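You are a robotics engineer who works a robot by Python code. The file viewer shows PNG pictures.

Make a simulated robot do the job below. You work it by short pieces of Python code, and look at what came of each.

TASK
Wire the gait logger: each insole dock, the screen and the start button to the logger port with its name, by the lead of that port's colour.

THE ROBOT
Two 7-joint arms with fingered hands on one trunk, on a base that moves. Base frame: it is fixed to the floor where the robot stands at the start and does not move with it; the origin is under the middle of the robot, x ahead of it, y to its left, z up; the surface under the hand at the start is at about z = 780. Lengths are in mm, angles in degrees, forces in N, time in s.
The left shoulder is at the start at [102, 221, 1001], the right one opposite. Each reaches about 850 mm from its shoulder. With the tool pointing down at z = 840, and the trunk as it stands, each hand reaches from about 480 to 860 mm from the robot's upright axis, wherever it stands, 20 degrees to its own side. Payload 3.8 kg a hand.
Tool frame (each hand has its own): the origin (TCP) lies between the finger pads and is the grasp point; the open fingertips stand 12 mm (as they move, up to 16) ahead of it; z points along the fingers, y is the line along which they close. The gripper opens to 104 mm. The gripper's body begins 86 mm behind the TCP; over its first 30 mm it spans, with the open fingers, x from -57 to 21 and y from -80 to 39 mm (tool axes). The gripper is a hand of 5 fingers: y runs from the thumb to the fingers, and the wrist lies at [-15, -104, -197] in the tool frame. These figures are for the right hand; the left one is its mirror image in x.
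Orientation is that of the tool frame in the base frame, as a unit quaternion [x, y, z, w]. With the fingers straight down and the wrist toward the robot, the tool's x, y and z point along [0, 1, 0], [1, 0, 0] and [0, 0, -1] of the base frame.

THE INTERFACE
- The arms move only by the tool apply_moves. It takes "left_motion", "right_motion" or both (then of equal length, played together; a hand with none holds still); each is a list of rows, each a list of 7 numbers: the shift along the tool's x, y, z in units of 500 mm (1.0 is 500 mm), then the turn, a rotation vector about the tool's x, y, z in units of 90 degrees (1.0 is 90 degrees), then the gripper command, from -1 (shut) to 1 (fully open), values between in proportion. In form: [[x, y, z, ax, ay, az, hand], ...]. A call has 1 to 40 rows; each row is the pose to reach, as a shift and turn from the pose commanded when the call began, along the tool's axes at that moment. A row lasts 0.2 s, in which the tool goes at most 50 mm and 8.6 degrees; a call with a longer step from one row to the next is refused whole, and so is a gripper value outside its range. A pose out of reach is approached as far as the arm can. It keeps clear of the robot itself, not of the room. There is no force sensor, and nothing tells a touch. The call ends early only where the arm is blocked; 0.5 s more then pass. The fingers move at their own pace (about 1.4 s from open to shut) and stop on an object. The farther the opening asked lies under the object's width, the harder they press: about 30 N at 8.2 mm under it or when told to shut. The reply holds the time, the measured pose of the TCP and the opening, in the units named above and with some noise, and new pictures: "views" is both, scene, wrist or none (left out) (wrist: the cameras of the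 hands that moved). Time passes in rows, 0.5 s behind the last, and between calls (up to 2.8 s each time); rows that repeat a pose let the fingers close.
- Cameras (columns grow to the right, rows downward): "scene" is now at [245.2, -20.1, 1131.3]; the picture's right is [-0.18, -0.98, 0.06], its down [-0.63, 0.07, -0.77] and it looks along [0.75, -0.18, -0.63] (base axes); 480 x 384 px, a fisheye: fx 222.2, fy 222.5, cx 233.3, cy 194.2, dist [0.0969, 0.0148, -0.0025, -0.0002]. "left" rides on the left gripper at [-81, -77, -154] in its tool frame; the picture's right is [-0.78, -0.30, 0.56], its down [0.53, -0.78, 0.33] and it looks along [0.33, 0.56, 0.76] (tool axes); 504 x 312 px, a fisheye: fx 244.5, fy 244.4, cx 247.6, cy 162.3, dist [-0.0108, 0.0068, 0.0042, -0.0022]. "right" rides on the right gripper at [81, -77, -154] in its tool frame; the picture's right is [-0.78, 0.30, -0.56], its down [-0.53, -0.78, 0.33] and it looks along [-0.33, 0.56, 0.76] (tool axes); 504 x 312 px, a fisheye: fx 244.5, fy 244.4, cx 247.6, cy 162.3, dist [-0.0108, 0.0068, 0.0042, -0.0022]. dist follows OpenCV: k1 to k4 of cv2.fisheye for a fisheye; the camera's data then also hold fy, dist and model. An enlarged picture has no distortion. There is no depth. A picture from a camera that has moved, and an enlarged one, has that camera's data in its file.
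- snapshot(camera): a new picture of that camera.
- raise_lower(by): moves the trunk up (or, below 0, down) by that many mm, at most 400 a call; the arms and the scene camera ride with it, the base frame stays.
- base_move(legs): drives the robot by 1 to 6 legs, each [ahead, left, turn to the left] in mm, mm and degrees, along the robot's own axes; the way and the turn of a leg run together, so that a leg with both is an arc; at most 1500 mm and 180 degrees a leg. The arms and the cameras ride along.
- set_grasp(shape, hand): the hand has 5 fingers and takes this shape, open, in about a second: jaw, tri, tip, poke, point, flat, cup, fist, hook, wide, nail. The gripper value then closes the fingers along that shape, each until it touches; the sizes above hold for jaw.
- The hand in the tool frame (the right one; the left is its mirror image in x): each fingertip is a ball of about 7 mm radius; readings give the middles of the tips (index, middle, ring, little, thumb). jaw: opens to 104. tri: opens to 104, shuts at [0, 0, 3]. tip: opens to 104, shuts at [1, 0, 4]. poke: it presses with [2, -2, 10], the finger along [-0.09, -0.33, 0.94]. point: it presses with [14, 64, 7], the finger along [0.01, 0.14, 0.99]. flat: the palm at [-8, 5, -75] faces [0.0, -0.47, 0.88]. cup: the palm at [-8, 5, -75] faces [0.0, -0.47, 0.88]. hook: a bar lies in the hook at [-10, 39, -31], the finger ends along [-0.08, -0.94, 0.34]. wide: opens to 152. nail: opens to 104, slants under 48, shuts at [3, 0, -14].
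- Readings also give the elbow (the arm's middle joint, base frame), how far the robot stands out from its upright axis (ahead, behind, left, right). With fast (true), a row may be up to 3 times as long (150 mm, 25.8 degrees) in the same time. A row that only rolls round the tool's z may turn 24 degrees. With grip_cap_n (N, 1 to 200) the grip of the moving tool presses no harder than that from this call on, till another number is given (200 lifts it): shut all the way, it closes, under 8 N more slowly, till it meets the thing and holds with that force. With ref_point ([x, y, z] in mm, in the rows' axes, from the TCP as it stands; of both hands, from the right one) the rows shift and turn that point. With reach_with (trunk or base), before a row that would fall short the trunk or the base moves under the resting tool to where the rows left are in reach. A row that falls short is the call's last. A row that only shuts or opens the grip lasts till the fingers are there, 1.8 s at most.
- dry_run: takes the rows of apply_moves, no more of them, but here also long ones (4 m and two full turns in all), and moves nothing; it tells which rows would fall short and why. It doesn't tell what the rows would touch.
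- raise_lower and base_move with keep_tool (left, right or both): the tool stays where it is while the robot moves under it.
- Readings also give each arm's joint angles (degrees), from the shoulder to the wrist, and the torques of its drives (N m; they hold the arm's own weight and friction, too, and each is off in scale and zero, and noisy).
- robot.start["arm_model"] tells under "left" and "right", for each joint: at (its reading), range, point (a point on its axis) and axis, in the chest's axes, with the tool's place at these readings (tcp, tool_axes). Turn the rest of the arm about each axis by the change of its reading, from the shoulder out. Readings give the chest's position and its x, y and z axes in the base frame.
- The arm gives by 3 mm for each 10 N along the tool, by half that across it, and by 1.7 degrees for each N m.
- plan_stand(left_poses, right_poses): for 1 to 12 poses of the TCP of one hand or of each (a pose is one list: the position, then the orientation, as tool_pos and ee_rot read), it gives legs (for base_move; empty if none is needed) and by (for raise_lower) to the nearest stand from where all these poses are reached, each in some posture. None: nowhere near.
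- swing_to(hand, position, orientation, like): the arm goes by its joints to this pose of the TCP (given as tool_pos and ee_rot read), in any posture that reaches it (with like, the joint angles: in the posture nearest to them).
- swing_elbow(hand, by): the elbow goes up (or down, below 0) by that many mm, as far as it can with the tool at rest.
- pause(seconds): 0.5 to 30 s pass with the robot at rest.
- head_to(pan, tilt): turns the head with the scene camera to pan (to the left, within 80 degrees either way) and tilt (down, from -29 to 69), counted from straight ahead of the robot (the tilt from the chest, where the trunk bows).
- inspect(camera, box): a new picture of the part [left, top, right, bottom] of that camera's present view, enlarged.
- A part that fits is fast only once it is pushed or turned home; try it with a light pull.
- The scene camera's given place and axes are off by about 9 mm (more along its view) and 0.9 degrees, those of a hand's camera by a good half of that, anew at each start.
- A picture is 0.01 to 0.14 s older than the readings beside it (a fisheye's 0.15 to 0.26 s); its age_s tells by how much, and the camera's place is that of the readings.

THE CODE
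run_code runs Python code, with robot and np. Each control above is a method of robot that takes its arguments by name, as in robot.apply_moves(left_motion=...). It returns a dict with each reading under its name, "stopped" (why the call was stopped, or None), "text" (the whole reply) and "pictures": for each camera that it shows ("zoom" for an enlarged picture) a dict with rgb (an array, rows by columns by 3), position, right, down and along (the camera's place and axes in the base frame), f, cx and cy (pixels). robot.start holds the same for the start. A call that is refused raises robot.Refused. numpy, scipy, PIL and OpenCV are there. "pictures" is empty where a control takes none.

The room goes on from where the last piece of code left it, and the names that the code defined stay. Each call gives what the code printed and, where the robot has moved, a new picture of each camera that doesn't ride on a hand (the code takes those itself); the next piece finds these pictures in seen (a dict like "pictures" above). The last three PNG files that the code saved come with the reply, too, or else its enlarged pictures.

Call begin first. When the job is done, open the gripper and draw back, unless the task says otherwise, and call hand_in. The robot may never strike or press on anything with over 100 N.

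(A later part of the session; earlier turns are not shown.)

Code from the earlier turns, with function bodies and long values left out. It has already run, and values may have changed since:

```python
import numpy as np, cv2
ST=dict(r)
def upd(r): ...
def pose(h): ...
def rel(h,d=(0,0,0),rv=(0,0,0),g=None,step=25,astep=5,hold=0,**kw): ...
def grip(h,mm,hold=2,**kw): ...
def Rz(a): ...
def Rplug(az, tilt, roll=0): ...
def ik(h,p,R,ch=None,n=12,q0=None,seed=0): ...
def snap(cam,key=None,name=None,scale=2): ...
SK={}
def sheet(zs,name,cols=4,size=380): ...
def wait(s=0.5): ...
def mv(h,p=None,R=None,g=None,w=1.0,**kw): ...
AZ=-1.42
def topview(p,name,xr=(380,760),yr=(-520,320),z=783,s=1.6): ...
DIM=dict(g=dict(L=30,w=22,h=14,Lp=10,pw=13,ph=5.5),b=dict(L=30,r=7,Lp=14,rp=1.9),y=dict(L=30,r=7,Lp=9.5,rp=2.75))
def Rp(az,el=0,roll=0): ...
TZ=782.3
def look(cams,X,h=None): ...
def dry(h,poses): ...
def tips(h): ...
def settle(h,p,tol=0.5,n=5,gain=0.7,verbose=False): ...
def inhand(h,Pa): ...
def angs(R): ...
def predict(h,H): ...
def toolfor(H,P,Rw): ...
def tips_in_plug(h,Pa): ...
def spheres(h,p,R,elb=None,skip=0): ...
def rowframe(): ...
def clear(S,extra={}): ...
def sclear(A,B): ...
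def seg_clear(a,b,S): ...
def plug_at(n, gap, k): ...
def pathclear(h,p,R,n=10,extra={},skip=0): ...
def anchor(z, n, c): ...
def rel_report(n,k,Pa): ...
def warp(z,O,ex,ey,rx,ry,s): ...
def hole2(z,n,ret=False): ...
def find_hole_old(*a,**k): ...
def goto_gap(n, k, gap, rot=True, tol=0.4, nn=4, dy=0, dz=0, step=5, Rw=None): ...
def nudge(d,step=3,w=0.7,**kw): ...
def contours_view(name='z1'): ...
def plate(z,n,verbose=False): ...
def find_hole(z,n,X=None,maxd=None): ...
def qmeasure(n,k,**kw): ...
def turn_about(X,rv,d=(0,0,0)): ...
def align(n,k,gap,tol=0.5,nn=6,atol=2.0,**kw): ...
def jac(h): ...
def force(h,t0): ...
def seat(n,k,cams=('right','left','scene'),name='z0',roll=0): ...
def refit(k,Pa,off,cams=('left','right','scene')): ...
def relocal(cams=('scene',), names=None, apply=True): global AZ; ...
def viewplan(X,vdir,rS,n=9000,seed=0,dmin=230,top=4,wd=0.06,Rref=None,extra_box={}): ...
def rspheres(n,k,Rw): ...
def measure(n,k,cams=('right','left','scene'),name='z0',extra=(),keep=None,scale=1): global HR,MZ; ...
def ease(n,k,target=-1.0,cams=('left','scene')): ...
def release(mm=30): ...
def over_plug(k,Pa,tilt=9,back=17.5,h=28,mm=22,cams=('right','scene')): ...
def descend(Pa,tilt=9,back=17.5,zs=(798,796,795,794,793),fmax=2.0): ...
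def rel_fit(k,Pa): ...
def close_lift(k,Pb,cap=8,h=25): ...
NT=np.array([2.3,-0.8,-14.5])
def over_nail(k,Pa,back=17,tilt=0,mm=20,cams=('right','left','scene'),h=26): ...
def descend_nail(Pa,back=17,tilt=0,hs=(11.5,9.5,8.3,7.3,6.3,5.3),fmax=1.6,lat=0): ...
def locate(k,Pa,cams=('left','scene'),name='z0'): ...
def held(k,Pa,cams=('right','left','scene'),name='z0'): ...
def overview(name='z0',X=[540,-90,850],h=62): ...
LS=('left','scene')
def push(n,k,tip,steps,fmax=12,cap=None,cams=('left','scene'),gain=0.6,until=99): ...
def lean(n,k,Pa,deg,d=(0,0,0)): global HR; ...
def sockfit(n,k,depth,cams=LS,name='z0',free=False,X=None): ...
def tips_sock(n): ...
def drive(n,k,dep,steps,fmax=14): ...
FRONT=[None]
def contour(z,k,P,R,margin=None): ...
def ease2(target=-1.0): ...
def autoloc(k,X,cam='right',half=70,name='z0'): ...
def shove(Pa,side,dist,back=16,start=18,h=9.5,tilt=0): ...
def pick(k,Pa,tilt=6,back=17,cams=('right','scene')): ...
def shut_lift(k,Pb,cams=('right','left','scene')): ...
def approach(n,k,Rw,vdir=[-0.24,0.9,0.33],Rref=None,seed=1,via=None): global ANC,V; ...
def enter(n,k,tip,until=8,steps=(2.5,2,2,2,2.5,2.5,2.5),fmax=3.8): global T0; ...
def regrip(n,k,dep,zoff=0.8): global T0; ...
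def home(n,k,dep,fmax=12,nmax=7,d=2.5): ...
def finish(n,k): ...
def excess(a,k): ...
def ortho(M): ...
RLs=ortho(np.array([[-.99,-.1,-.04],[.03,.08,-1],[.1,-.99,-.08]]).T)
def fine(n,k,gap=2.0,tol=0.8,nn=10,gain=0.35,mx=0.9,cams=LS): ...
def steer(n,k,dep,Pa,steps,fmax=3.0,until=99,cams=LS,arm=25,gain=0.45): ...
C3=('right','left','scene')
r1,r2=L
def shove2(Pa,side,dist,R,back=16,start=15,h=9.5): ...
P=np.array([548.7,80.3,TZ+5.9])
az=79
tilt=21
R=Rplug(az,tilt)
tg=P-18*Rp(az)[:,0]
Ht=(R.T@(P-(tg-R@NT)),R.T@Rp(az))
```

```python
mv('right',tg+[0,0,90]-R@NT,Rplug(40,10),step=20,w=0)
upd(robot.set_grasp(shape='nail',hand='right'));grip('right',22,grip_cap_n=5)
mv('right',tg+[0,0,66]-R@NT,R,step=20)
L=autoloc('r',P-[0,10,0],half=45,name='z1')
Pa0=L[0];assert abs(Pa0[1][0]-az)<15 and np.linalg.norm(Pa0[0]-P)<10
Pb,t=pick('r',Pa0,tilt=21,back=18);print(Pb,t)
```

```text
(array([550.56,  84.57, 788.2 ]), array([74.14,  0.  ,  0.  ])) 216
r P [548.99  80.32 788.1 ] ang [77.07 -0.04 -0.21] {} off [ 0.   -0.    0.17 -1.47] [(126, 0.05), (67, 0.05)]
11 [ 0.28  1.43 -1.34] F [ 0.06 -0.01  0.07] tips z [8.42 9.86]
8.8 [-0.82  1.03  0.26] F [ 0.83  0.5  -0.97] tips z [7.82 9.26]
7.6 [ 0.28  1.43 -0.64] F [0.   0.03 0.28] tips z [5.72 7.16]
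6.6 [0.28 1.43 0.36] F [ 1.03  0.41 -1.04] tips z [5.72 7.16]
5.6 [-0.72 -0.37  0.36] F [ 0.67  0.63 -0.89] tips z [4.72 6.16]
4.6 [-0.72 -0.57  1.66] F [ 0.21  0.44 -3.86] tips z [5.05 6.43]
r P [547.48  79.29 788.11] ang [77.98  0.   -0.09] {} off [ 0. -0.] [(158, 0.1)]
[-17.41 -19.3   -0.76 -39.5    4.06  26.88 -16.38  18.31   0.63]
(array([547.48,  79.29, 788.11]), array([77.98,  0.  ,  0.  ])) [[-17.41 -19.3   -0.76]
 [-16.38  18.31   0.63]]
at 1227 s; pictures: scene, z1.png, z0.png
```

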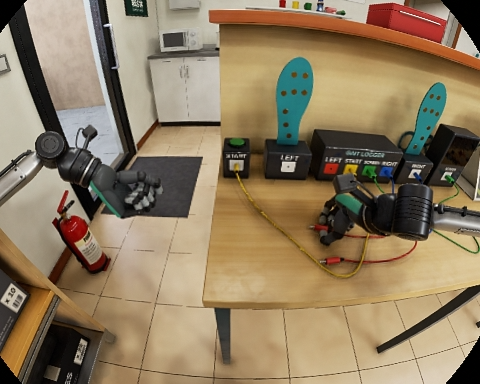

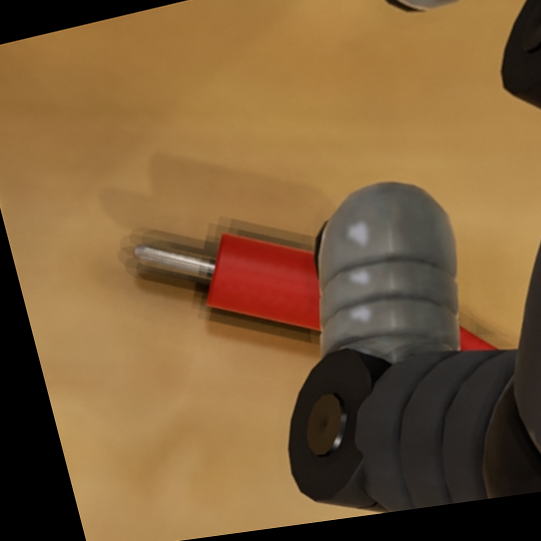

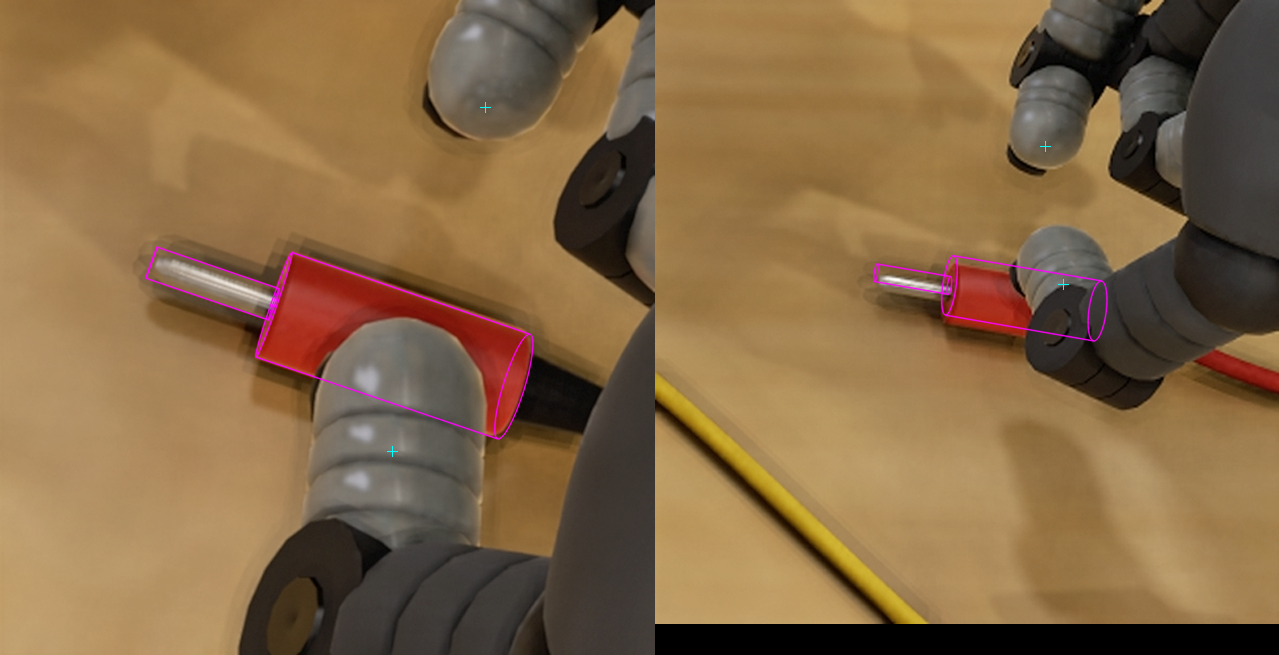

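```python
Pa,HR=shut_lift('r',Pb,cams=('right','scene'))
```

```text
8.8 [[4.1, 9.3, -14.2], [-9.1, -3.5, -50.4], [-24.9, -6.9, -58.1], [-36.6, -7.7, -63.5], [3.5, -13.2, -15.3]]
r P [546.47  80.75 810.14] ang [78.28  0.48  3.84] {} off [ 0.   -0.   -0.25  0.89] [(136, 0.05), (125, 0.08)]
1231.1 in hand [19.13 -2.24 -7.02] [-4.05 20.59  1.43] open 7.2 [-17.4  -11.82   1.11 -17.28  11.62   1.21]
at 1231 s; pictures: scene, z0.png
```

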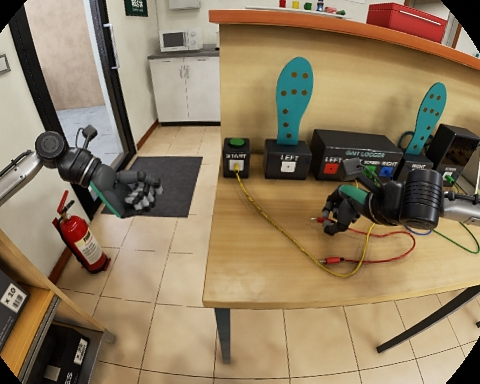

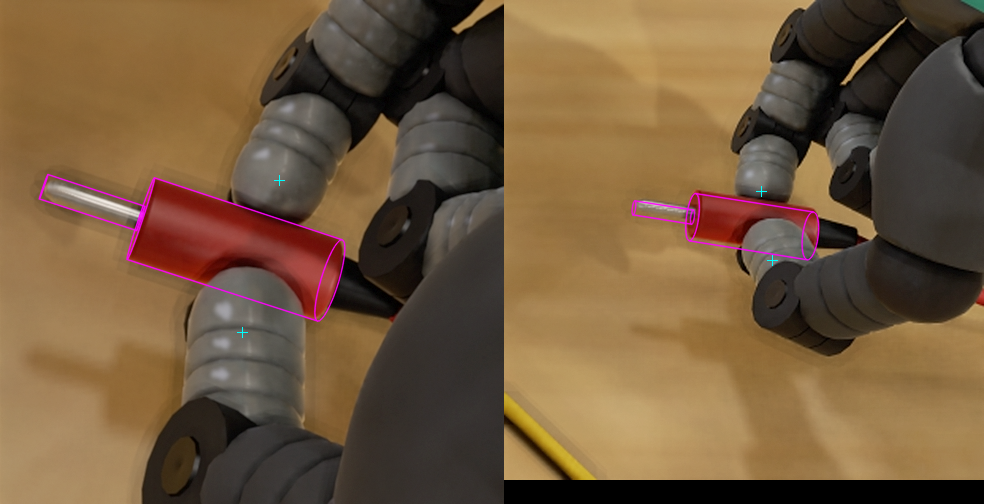

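```python
Rw=Rp(AZ,0,0)
W=[toolfor(HR,np.array([570,70,826.]),Rp(60,0,0)),toolfor(HR,np.array([610,30,828.]),Rp(28,0,0)),toolfor(HR,plug_at('Lr',60,'r')+[0,0,2],Rw),toolfor(HR,plug_at('Lr',-16,'r'),Rw)]
dry('right',W)
for p,R in W[:3]: mv('right',p,R,step=10,astep=4,w=0)
wait(0.7);upd(robot.head_to(pan=-22,tilt=22));wait(0.7)
Pa,HR=held('r',predict('right',HR),cams=('right','scene'))
rS=rspheres('Lr','r',Rw)
VP=viewplan(SK['Lr']+[-10,0,0],[-0.24,0.93,0.27],rS,Rref=pose('left')[1],top=4)
```

```text
every row is in reach
right fingertips at the last pose, as now bent (base frame): [[703.0, -18.0, 827.0], [678.0, -1.0, 859.0], [661.0, 2.0, 860.0], [649.0, 5.0, 861.0], [704.0, 5.0, 827.0]]
r P [643.42  -3.51 825.55] ang [ 0.69  2.05 -0.9 ] {} off [-0.   -0.    0.35  1.03] [(128, 0.1), (46, 0.07)]
1239.2 in hand [19.14 -3.48 -5.25] [-5.93 18.4   1.88] open 7.2 [-18.41 -12.43   3.4  -17.53  11.     3.55]
-10 (np.float64(11.2), 'insL', 2) [(np.float64(14.39345759916418), array([ 114.31,   29.34, -101.82,   70.75,   60.78, -100.61,  142.44]), array([ 366.63,  -83.62, 1029.92]))]
50 (np.float64(71.2), 'insL', 2) [(np.float64(11.4828694150862), array([ 119.54,   37.81, -106.89,   89.96,   65.31, -103.52,  152.31]), array([ 343.77, -122.48, 1047.71]))]
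tcp [562.07 160.91 898.08] cam [625.54 337.13 931.63] dir [-0.22  0.93  0.29] 368 q [ 83.  37. -67. 100. 110. -44. 145.] ((np.float64(48.3), 'table', 1), 45)
tcp [517.59 155.59 892.32] cam [608.23 319.72 924.76] dir [-0.28  0.92  0.28] 355 q [ 96.  37. -78.  99. 124. -54. 156.] ((np.float64(53.2), 'table', 1), 52)
tcp [594.72 167.84 900.7 ] cam [616.71 352.79 939.61] dir [-0.24  0.93  0.3 ] 387 q [ 112.   40. -101.  104.  116.  -20.  159.] ((np.float64(50.2), 'table', 1), 51)
tcp [535.74 188.58 931.53] cam [622.58 357.69 923.39] dir [-0.22  0.94  0.26] 386 q [ 74.  37. -53.  99. 122. -58. 146.] ((np.float64(68.5), 'table', 1), 41)
at 1239 s; pictures: scene, z0.png
```

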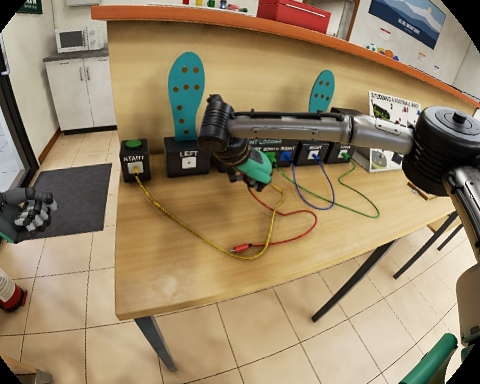

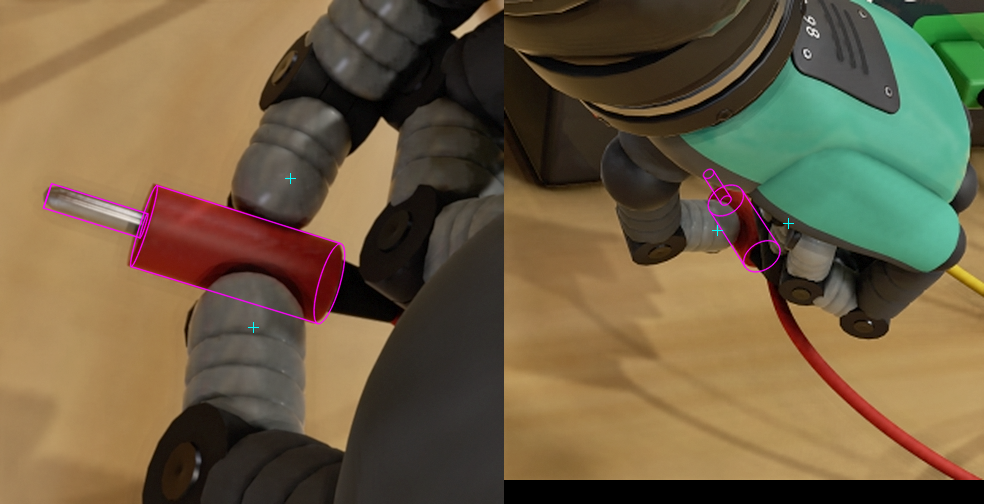

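```python
p,R,c,o=VP[0];dry('left',[(pose('left')[0]+[-10,0,45],RLs),(p+[0,30,10],R),(p,R)])
rel('left',[-10,0,45],step=15);mv('left',p,R,step=20)
print(ST['stands out'])
ANC={}
p,R=toolfor(HR,plug_at('Lr',30,'r'),Rw);mv('right',p,R,step=6,astep=2)
Pa,tip=measure('Lr','r')
```

```text
every row is in reach
left fingertips at the last pose, as now bent (base frame): [[558.0, 219.0, 891.0], [545.0, 217.0, 894.0], [528.0, 221.0, 897.0], [516.0, 223.0, 898.0], [576.0, 179.0, 875.0]]
[637.0, 316.0, 445.0, 461.0]
   right anchor [ 0.6   0.37 -0.07]
   left anchor [1.68 0.22 0.64]
  plate scene {'b': (15.78, 54)}
   scene no hole
r P [675.25  -4.67 826.5 ] ang [-1.87 -0.7  -1.72] {} off [-0.14 -0.01 -0.1   0.09  0.18 -0.05] [(131, 0.06), (72, 0.04), (50, 0.06)]
   in hand [19.25 -2.02 -5.27] [-6.03 19.42  0.25] open 7.3
Lr: tip (ahead,left,up) [-28.63  -0.12   1.46] yaw,pitch,roll [-0.45 -0.7  -1.72]
at 1247 s; pictures: scene, z0.png
```

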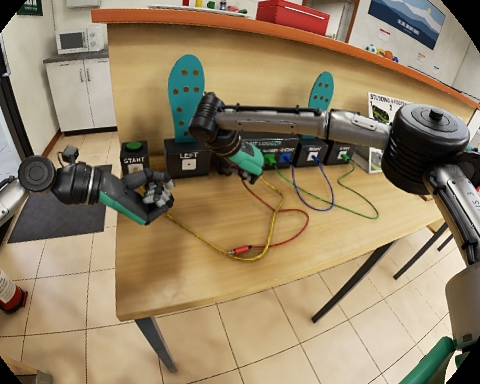

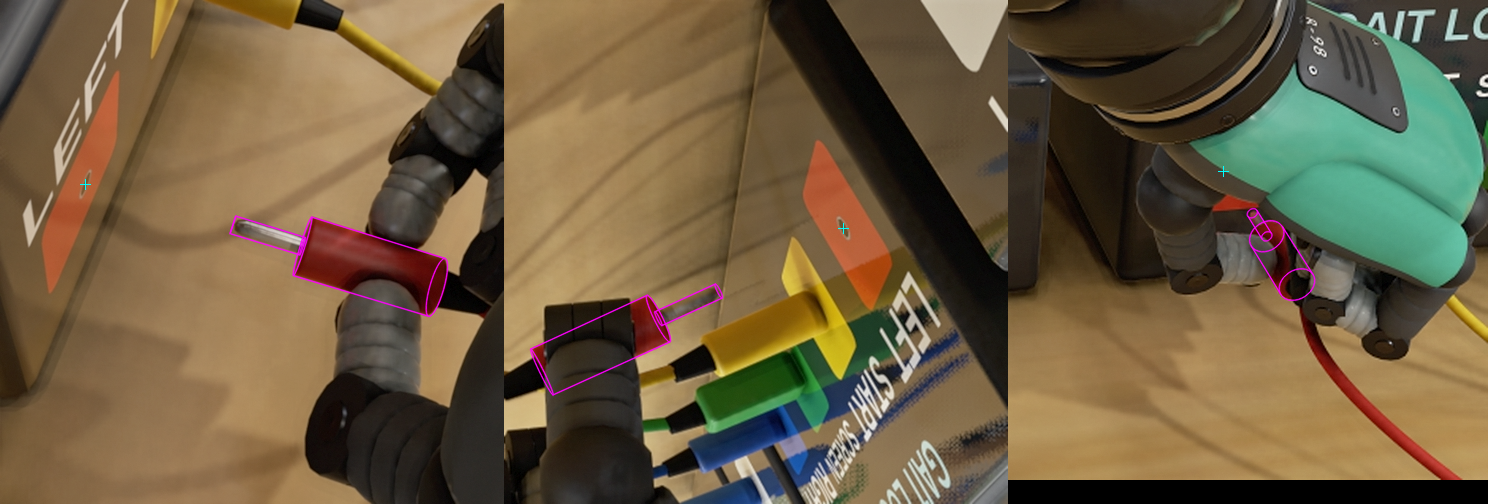

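```python
nudge([-tip[0]-9,-tip[1],-tip[2]],step=3)
Pa,tip=qmeasure('Lr','r',cams=C3)
print(clear(spheres('right',*pose('right'))[3:]))
zs=[look(['left'],pose('right')[0]+pose('right')[1]@np.array([60,-70,-120]),{'left':130})[0],look(['scene'],SK['Lr']+[-30,-20,0],{'scene':60})[0]]
sheet(zs,'z1',2,640)
```

```text
nudge [19.63  0.12 -1.46] read [20.55 -1.79 -2.1 ] tq [20.41, 0.22, 8.42, -1.79, -0.9, -0.27, -0.01]
Lr: tip (ahead,left,up) [-8.96 -0.85 -0.41] yaw,pitch,roll [-0.76 -0.53 -1.53] | ['right:-', 'scene:-']  [-0.4  -0.15 -0.01  0.    0.12 -0.23] [(128, 0.06), (76, 0.06), (25, 0.11)] open 7.3
(np.float64(29.5), 'insL', 3)
at 1249 s; pictures: scene, z0.png, z1.png
```

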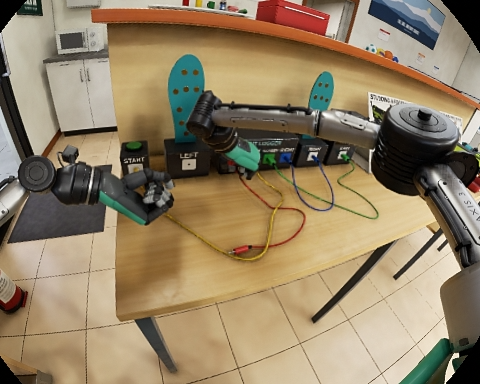

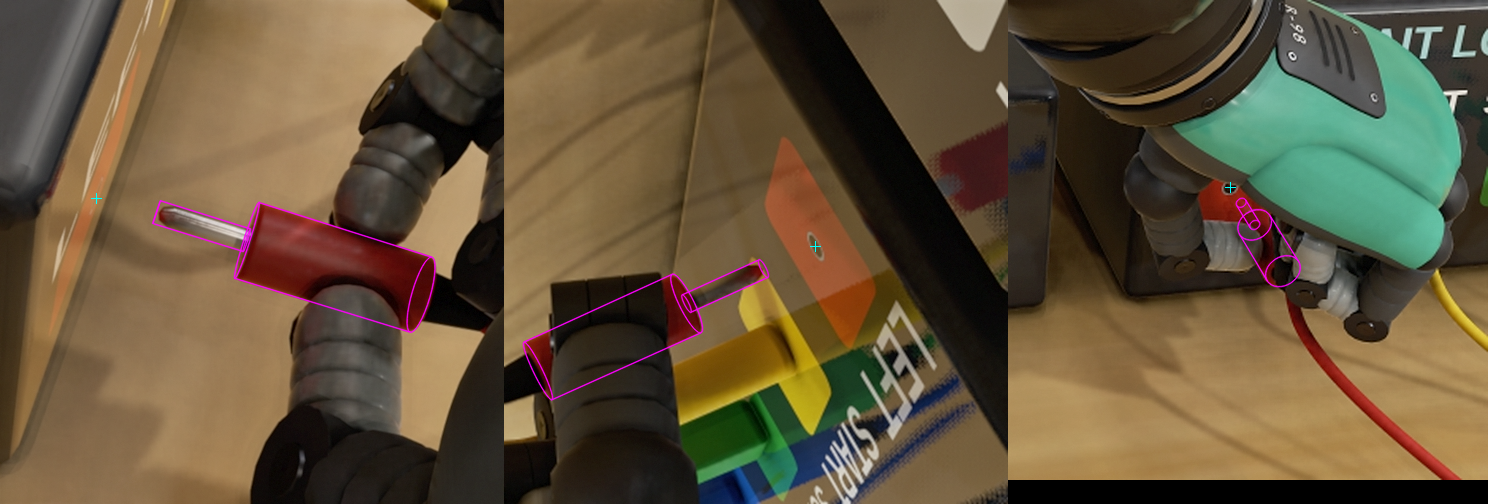

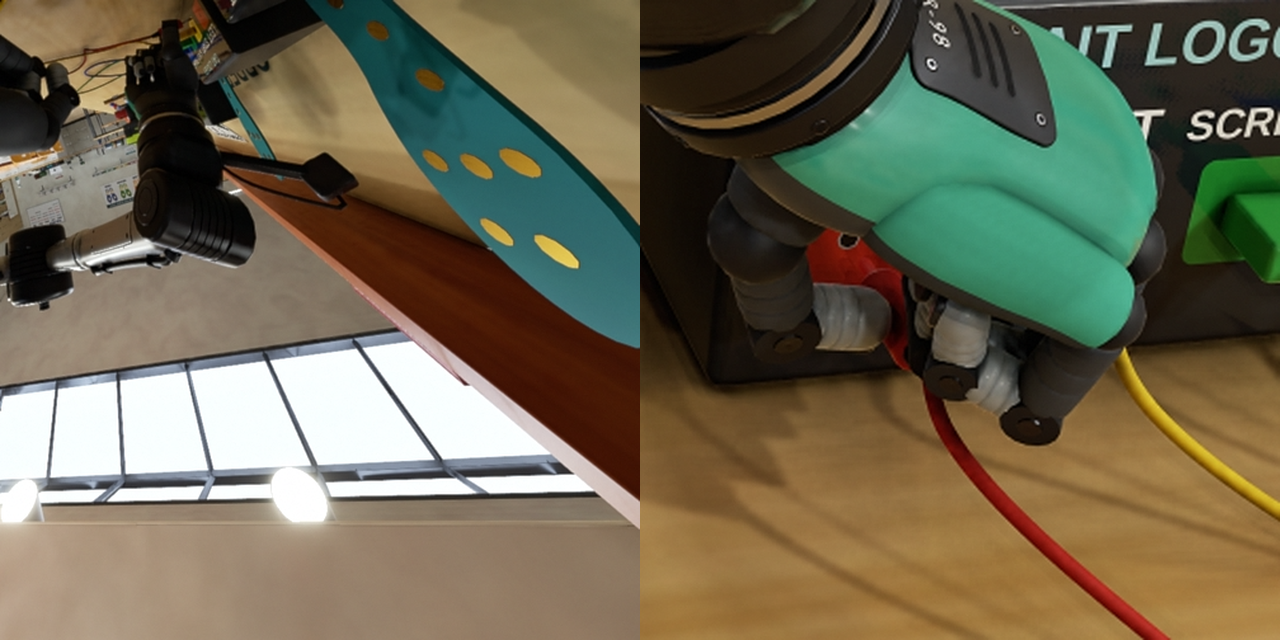

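```python
nudge([-tip[0]-2.8,-tip[1]*.6,-tip[2]*.6],step=1.5)
Pa,tip=qmeasure('Lr','r',cams=C3)
def close(n,cams=('right','left','scene'),h=16,name='z1',dx=-5):
    zs=look(list(cams),SK[n]+Rz(AZ)[:,0]*dx,{c:h for c in cams});sheet(zs,name,len(cams),520);return zs
zs=close('Lr')
```

```text
nudge [6.16 0.51 0.25] read [5.57 1.44 0.4 ] tq [20.62, 0.33, 8.31, -1.9, -0.92, -0.28, 0.03]
Lr: tip (ahead,left,up) [-2.6  -0.16 -0.02] yaw,pitch,roll [-0.66 -0.43 -1.47] | ['right:-', 'scene:-']  [0.42 1.11 0.01 0.01 0.12 0.02] [(115, 0.06), (77, 0.06), (25, 0.07)] open 7.3
at 1251 s; pictures: scene, z0.png, z1.png
```

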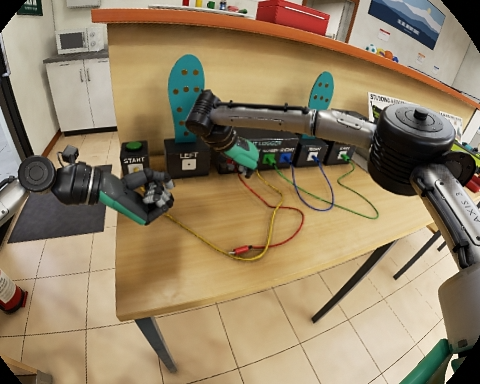

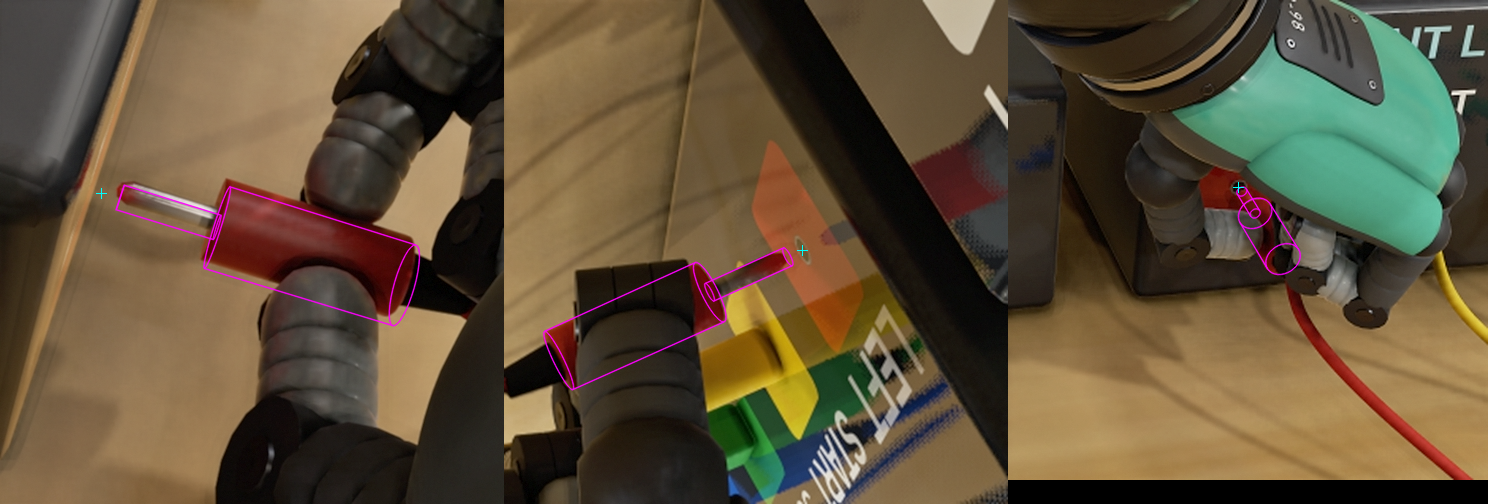

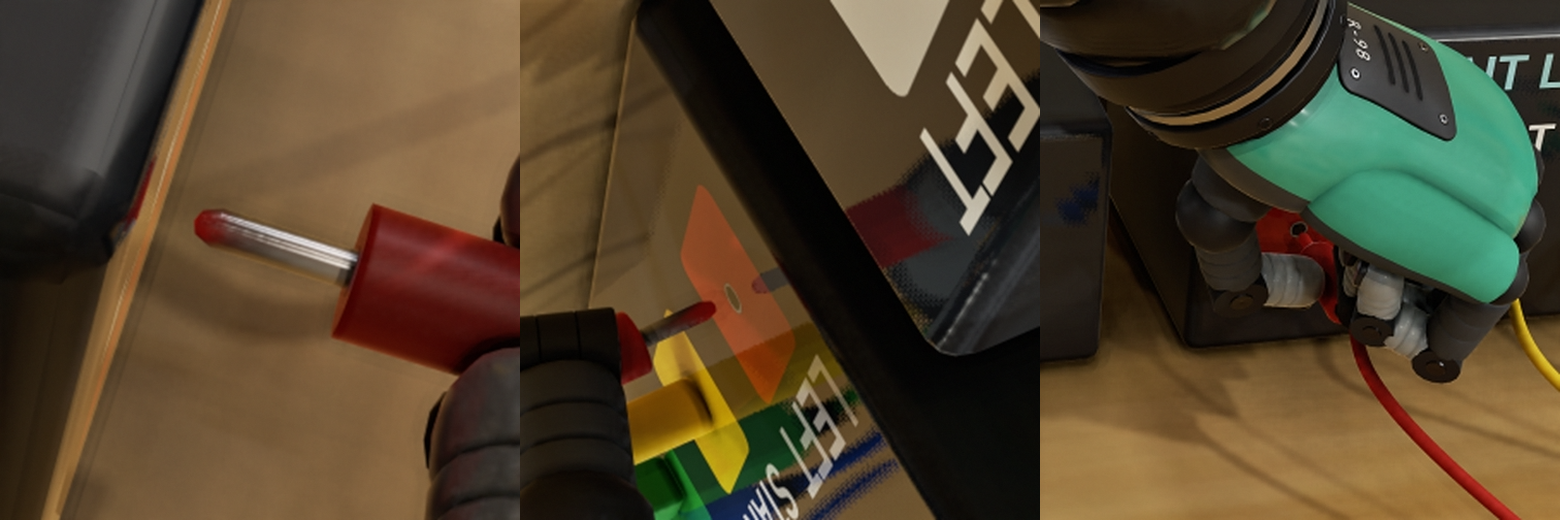

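```python
T0=np.array(ST['right_joint torques'])
Pa,tip,F=push('Lr','r',tip,(1.5,1.5,1.5,1.5,1.5),fmax=2.4,gain=0.25,until=3.5,cams=C3)
zs=close('Lr')
```

```text
Lr: tip (ahead,left,up) [-1.98  1.15 -0.35] yaw,pitch,roll [-0.37 -0.29 -1.33] | ['right:-']  [ 0.53  0.46 -0.02 -0.   -0.02 -0.11] [(120, 0.06), (77, 0.09), (26, 0.11)] open 7.3
    F [-0.07  0.33  0.51] tips [-19.48 -11.59   1.9  -18.55  11.83   2.59]
Lr: tip (ahead,left,up) [0.04 0.11 0.05] yaw,pitch,roll [-0.62 -0.44 -1.49] | ['right:-', 'left:-', 'scene:-']  [ 1.36  0.69 -0.05 -0.18  0.1  -0.26] [(112, 0.05), (70, 0.06), (25, 0.09)] open 7.3
    F [0.01 0.02 0.01] tips [-18.21 -12.42   2.77 -17.38  10.99   3.52]
Lr: tip (ahead,left,up) [1.26 0.29 0.28] yaw,pitch,roll [-0.53 -0.47 -1.5 ] | ['right:-', 'left:-', 'scene:-']  [-0.08 -0.12 -0.21  0.15 -0.25 -0.34] [(123, 0.07), (73, 0.07), (27, 0.08)] open 7.3
    F [-0.19  0.37  0.3 ] tips [-18.21 -13.28   1.1  -17.34  10.13   1.86]
Lr: tip (ahead,left,up) [3.23 0.21 0.03] yaw,pitch,roll [ 0.98 -0.26 -1.53] | ['right:-', 'left:-', 'scene:-']  [ 0.41  0.08 -0.19 -0.04 -0.05 -0.35] [(126, 0.06), (77, 0.08), (26, 0.08)] open 7.3
    F [ 1.17 -0.45  0.04] tips [-18.32 -12.4    1.49 -18.23  10.85   2.1 ]
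Lr: tip (ahead,left,up) [ 3.66  0.02 -0.02] yaw,pitch,roll [ 1.63 -1.66 -1.9 ] | ['right:-', 'left:-', 'scene:-']  [-0.11  0.44 -0.21 -0.09  0.03 -0.33] [(122, 0.04), (76, 0.05), (20, 0.07)] open 7.6
    F [ 2.03 -0.26  0.1 ] tips [-18.85 -11.25   1.78 -18.33  12.63   3.79]
at 1258 s; pictures: scene, z0.png, z1.png
```

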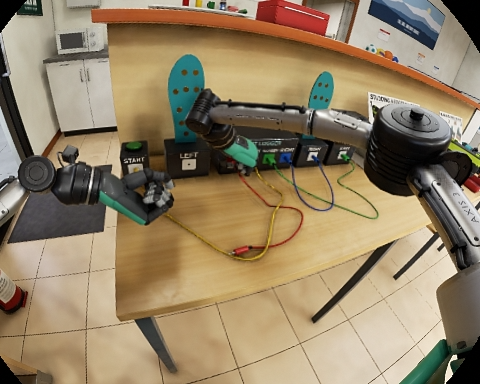

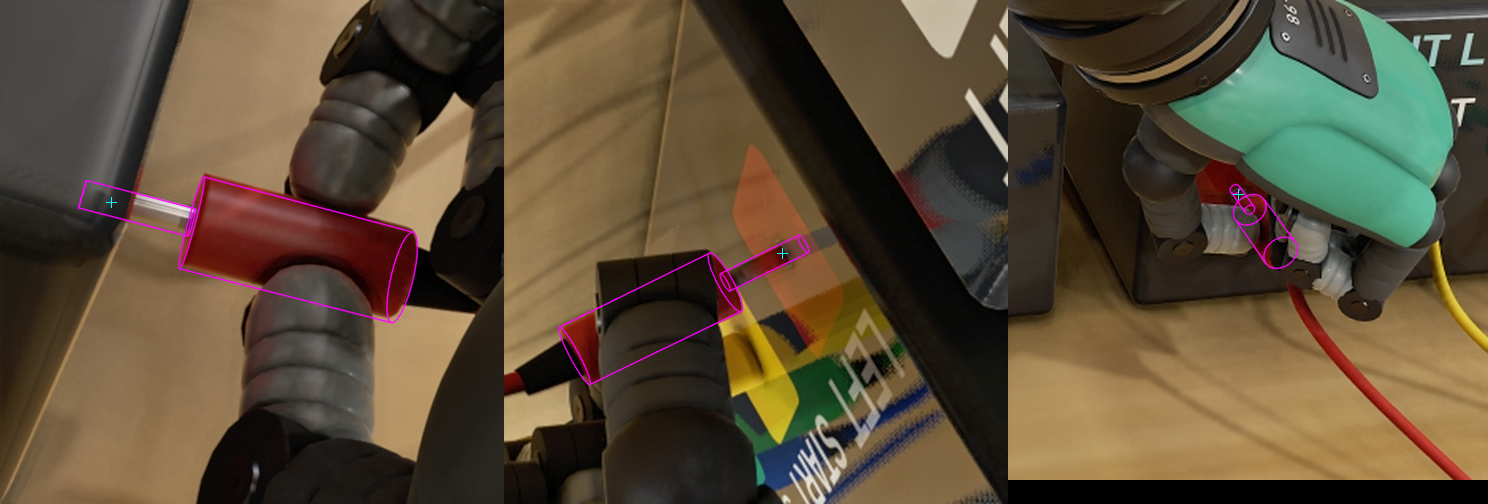

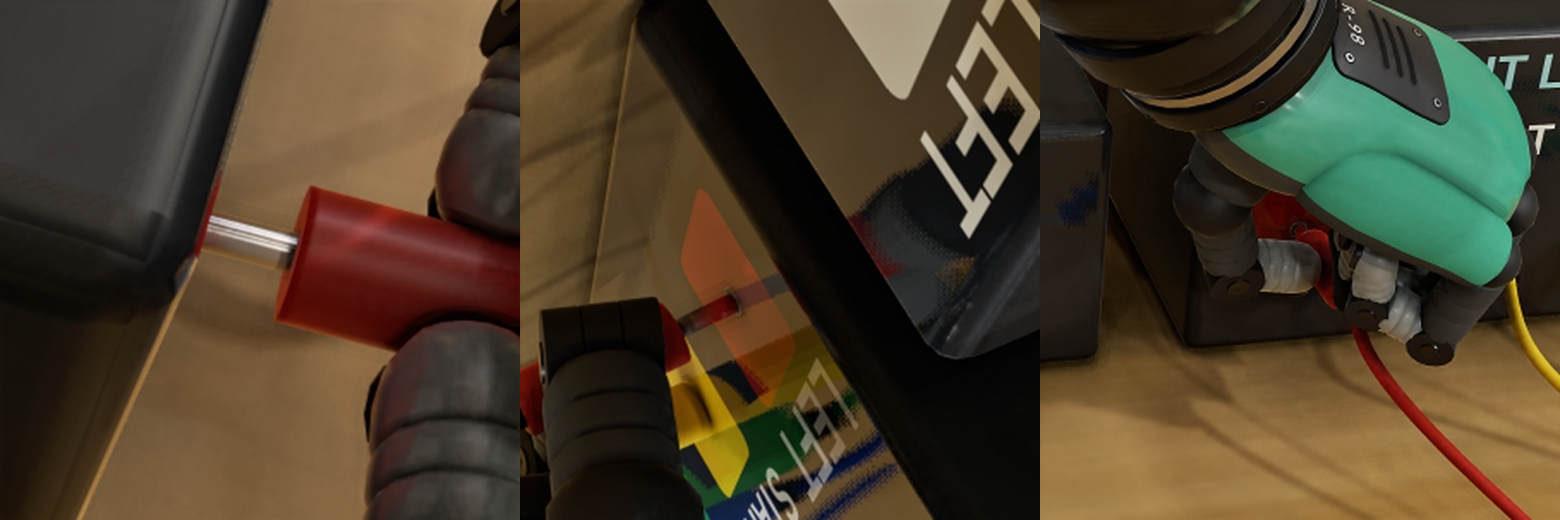

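```python
grip('right',0,hold=3,grip_cap_n=12);wait(0.5)
Pa,dep=sockfit('Lr','r',3.7,cams=C3);print(force('right',T0),tips_sock('Lr').ravel(),ST['right_opening'])
Pa,dep=steer('Lr','r',dep,Pa,(1.5,)*6,fmax=7,until=8.8,cams=C3,arm=30,gain=0.3)
print(clear(spheres('right',*pose('right'))[3:]))
```

```text
Lr depth 3.86 of 14.0, yaw 0.2 pitch -0.6 [116, 52, 22] [1.0, 1.0, 1.0]
[ 1.19 -0.31  0.3 ] [-28.63  -9.8    1.36 -28.03  11.96   3.52] 5.7
Lr depth 4.74 of 14.0, yaw 0.5 pitch 0.1 [109, 69, 22] [1.0, 1.0, 1.0]
    F [ 3.39 -0.08  1.65] open 5.9 [-24.9  -10.71   1.84 -25.66  10.39   2.91]
Lr depth 6.80 of 14.0, yaw 0.2 pitch -1.6 [111, 47, 29] [1.0, 1.0, 1.0]
    F [2.44 0.61 1.28] open 5.9 [-24.36 -11.1    3.14 -25.12  10.01   4.22]
Lr depth 8.31 of 14.0, yaw 0.4 pitch 0.6 [52, 46, 25] [1.0, 1.0, 1.0]
    F [ 3.81 -0.64  1.05] open 6.0 [-23.22  -9.36   2.44 -24.02  11.74   3.51]
Lr depth 8.48 of 14.0, yaw -0.1 pitch 0.8 [44, 40, 25] [1.0, 1.0, 1.0]
    F [ 4.67 -0.9   1.14] open 6.0 [-21.5   -9.82   1.64 -22.31  11.28   2.71]
Lr depth 9.08 of 14.0, yaw 0.7 pitch -0.4 [97, 54, 25] [1.0, 0.15, 1.0]
    F [ 5.62 -1.5   1.69] open 6.0 [-21.54 -11.12   2.04 -21.59   9.6    3.28]
(np.float64(12.2), 'insL', 3)
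at 1267 s; pictures: scene, z0.png
```

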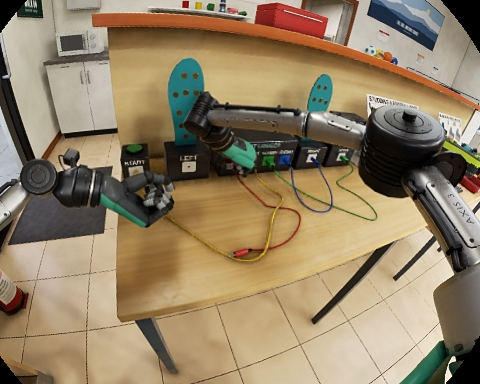

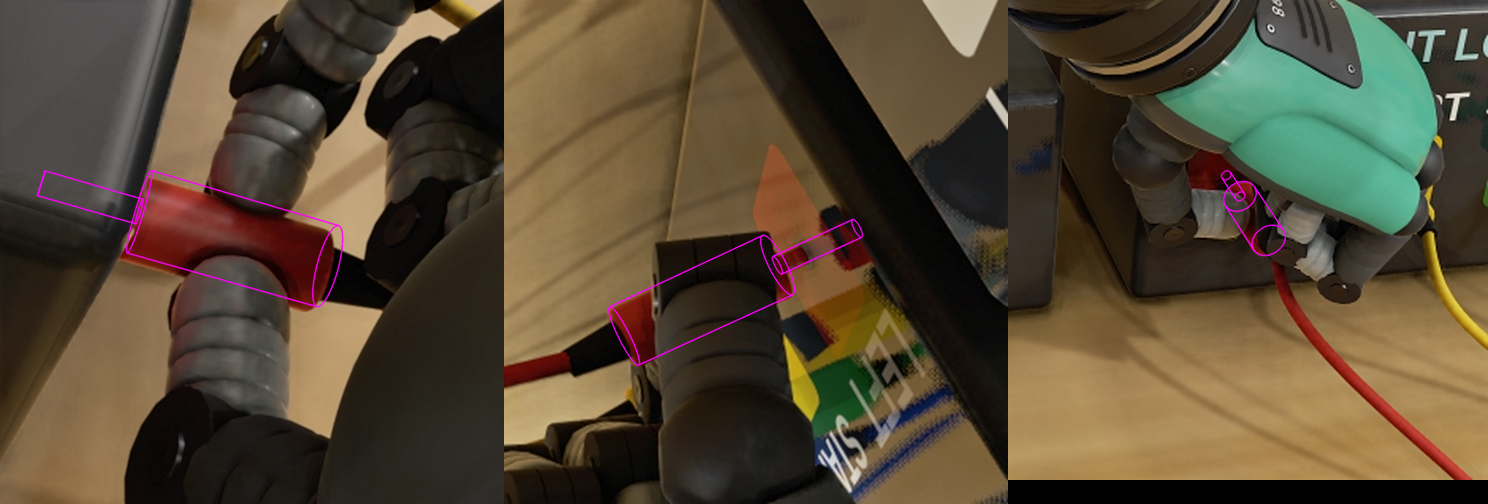

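```python
def regrip(n,k,dep,zoff=0.8,op=19,cams=LS):
    global T0
    F=force('right',T0)
    if F[0]>1.5: nudge([-F[0]*0.45,0,0],step=1)
    grip('right',op,hold=2);wait(0.5)
    tgt=np.array([-(DIM[k]['Lp']-dep+28+7),0,zoff])
    for i in range(3):
        e=tgt-tips_sock(n).mean(0)
        if np.abs(e).max()<1: break
        nudge(e*(1 if i==0 else 0.6),step=2.5)
    FRONT[0]=None;Pa,dep=sockfit(n,k,dep,name='z1',cams=cams)
    grip('right',0,hold=4,grip_cap_n=22);wait(0.5);print('open',ST['right_opening'],tips_sock(n).ravel())
    T0=np.array(ST['right_joint torques']);return dep
dep=regrip('Lr','r',dep,op=15,cams=C3)
Pa,dep=sockfit('Lr','r',dep,cams=C3)
```

```text
nudge [-2.53  0.    0.  ] read [0.36 1.61 0.4 ] tq [22.18, 0.11, 8.2, -2.8, -1.64, -0.07, 0.15]
nudge [-16.93   1.27  -2.5 ] read [-17.27   2.47  -2.7 ] tq [20.46, -0.41, 8.19, -2.02, -0.9, -0.27, 0.04]
nudge [ 0.2  -0.72  0.12] read [-0.   0.1  0. ] tq [20.39, 0.04, 7.91, -1.91, -0.89, -0.27, 0.01]
nudge [ 0.21 -0.78  0.12] read [ 1.54 -1.76 -1.3 ] tq [20.59, 0.05, 8.35, -1.81, -0.9, -0.28, 0.02]
Lr depth 8.84 of 14.0, yaw 0.2 pitch -0.4 [160, 97, 6] [1.0, 0.15, 1.0]
open 0.6 [-38.03  -6.14  -0.44 -39.02   8.65   0.26]
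Lr depth 12.60 of 14.0, yaw -0.9 pitch -1.4 [106, 113, 0] [1.0, 0.15, 1.0]
at 1278 s; pictures: scene, z1.png, z0.png
```

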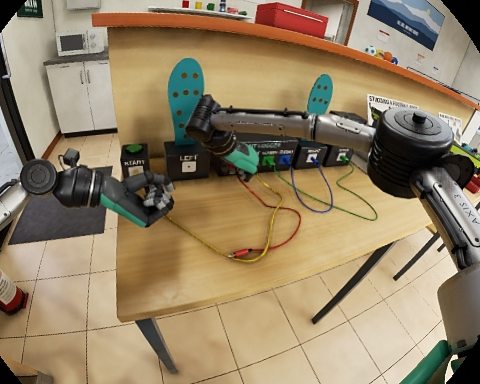

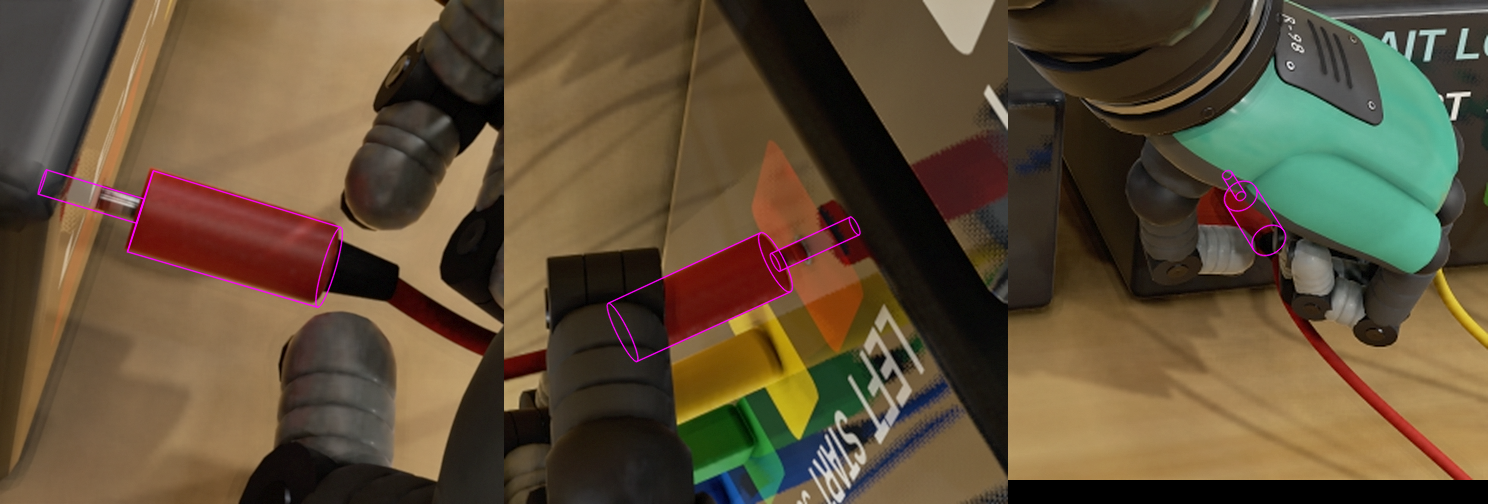

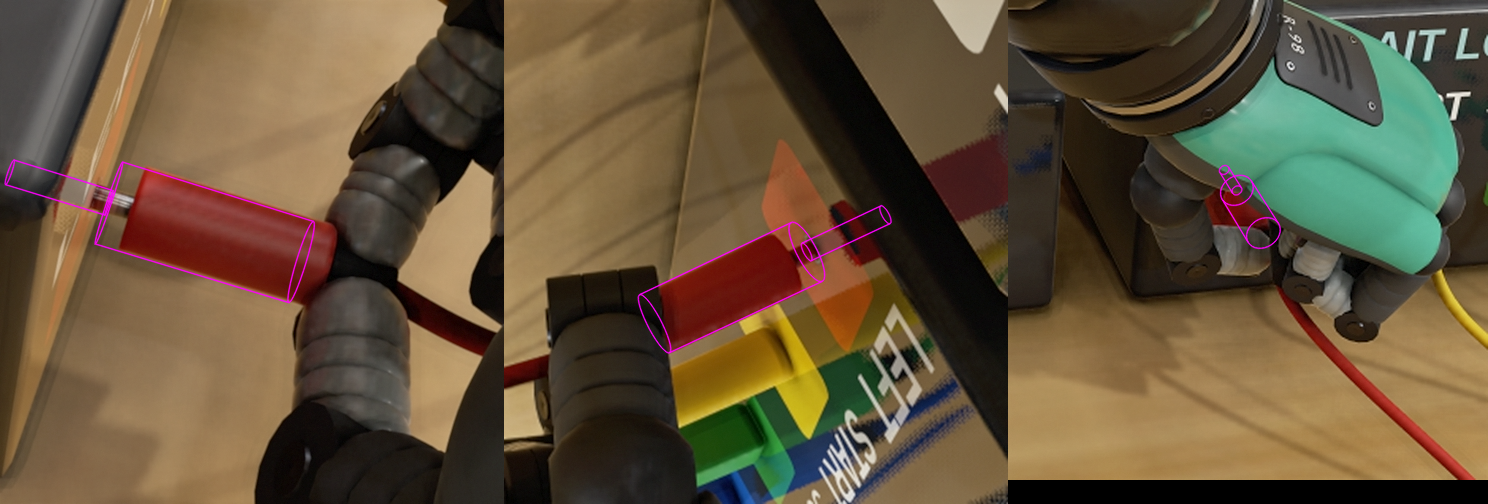

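```python
def home2(n,fmax=12,nmax=7,d=2.0,cam='right'):
    ims=[]
    for i in range(nmax):
        rel('right',Rz(AZ)@np.array([d,0,0]),step=1);wait(0.7);F=force('right',T0);print('F',F,'open',ST['right_opening'],tips_sock(n).ravel())
        ims.append(look([cam],SK[n]-Rz(AZ)[:,0]*14,{cam:30})[0])
        if F[0]>fmax or ST['right_opening']>4.5: break
    sheet(ims[-4:],'z0',4,400)
home2('Lr',fmax=11)
```

```text
F [ 3.11 -0.08  0.27] open 0.5 [-37.53  -7.33   0.26 -38.52   7.47   0.96]
F [ 5.46 -0.01  1.52] open 0.5 [-37.42  -6.64   1.03 -38.56   8.97   3.03]
F [7.75 0.29 2.44] open 0.5 [-37.45  -8.14   0.13 -38.59   7.47   2.13]
F [10.36  0.07  2.64] open 0.5 [-34.45  -9.27   0.23 -37.39   6.94   0.22]
F [7.83 0.33 2.16] open 0.5 [-32.85  -8.33   0.63 -35.78   7.88   0.63]
F [10.98 -0.79  2.61] open 0.6 [-32.25  -9.31  -0.27 -35.18   6.89  -0.28]
F [13.61 -1.25  3.62] open 0.6 [-31.94  -9.61  -0.27 -34.88   6.6   -0.28]
at 1288 s; pictures: scene, z0.png
```

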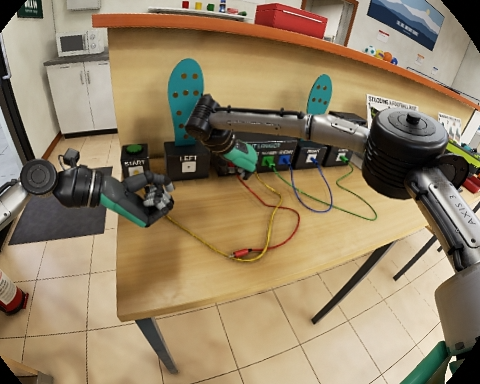

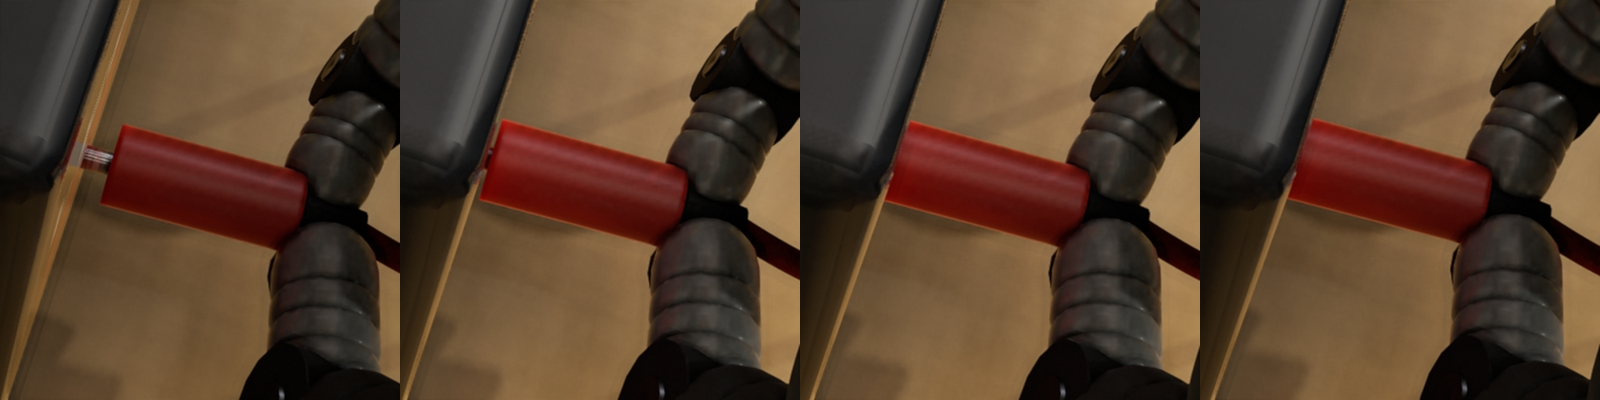

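```python
ease2()
grip('right',15,hold=2,grip_cap_n=5);wait(0.5)
zs=close('Lr',cams=('right','left'),h=22,dx=-10,name='z1')
R=pose('right')[1];rel('right',-R[:,2]*22,step=4);rel('right',Rz(AZ)@np.array([-36,0,22]),step=8);wait(1)
zs=close('Lr',h=28,dx=-10,name='z0')
```

```text
pull [-1.38  0.14  2.08]
at 1298 s; pictures: scene, z1.png, z0.png
```

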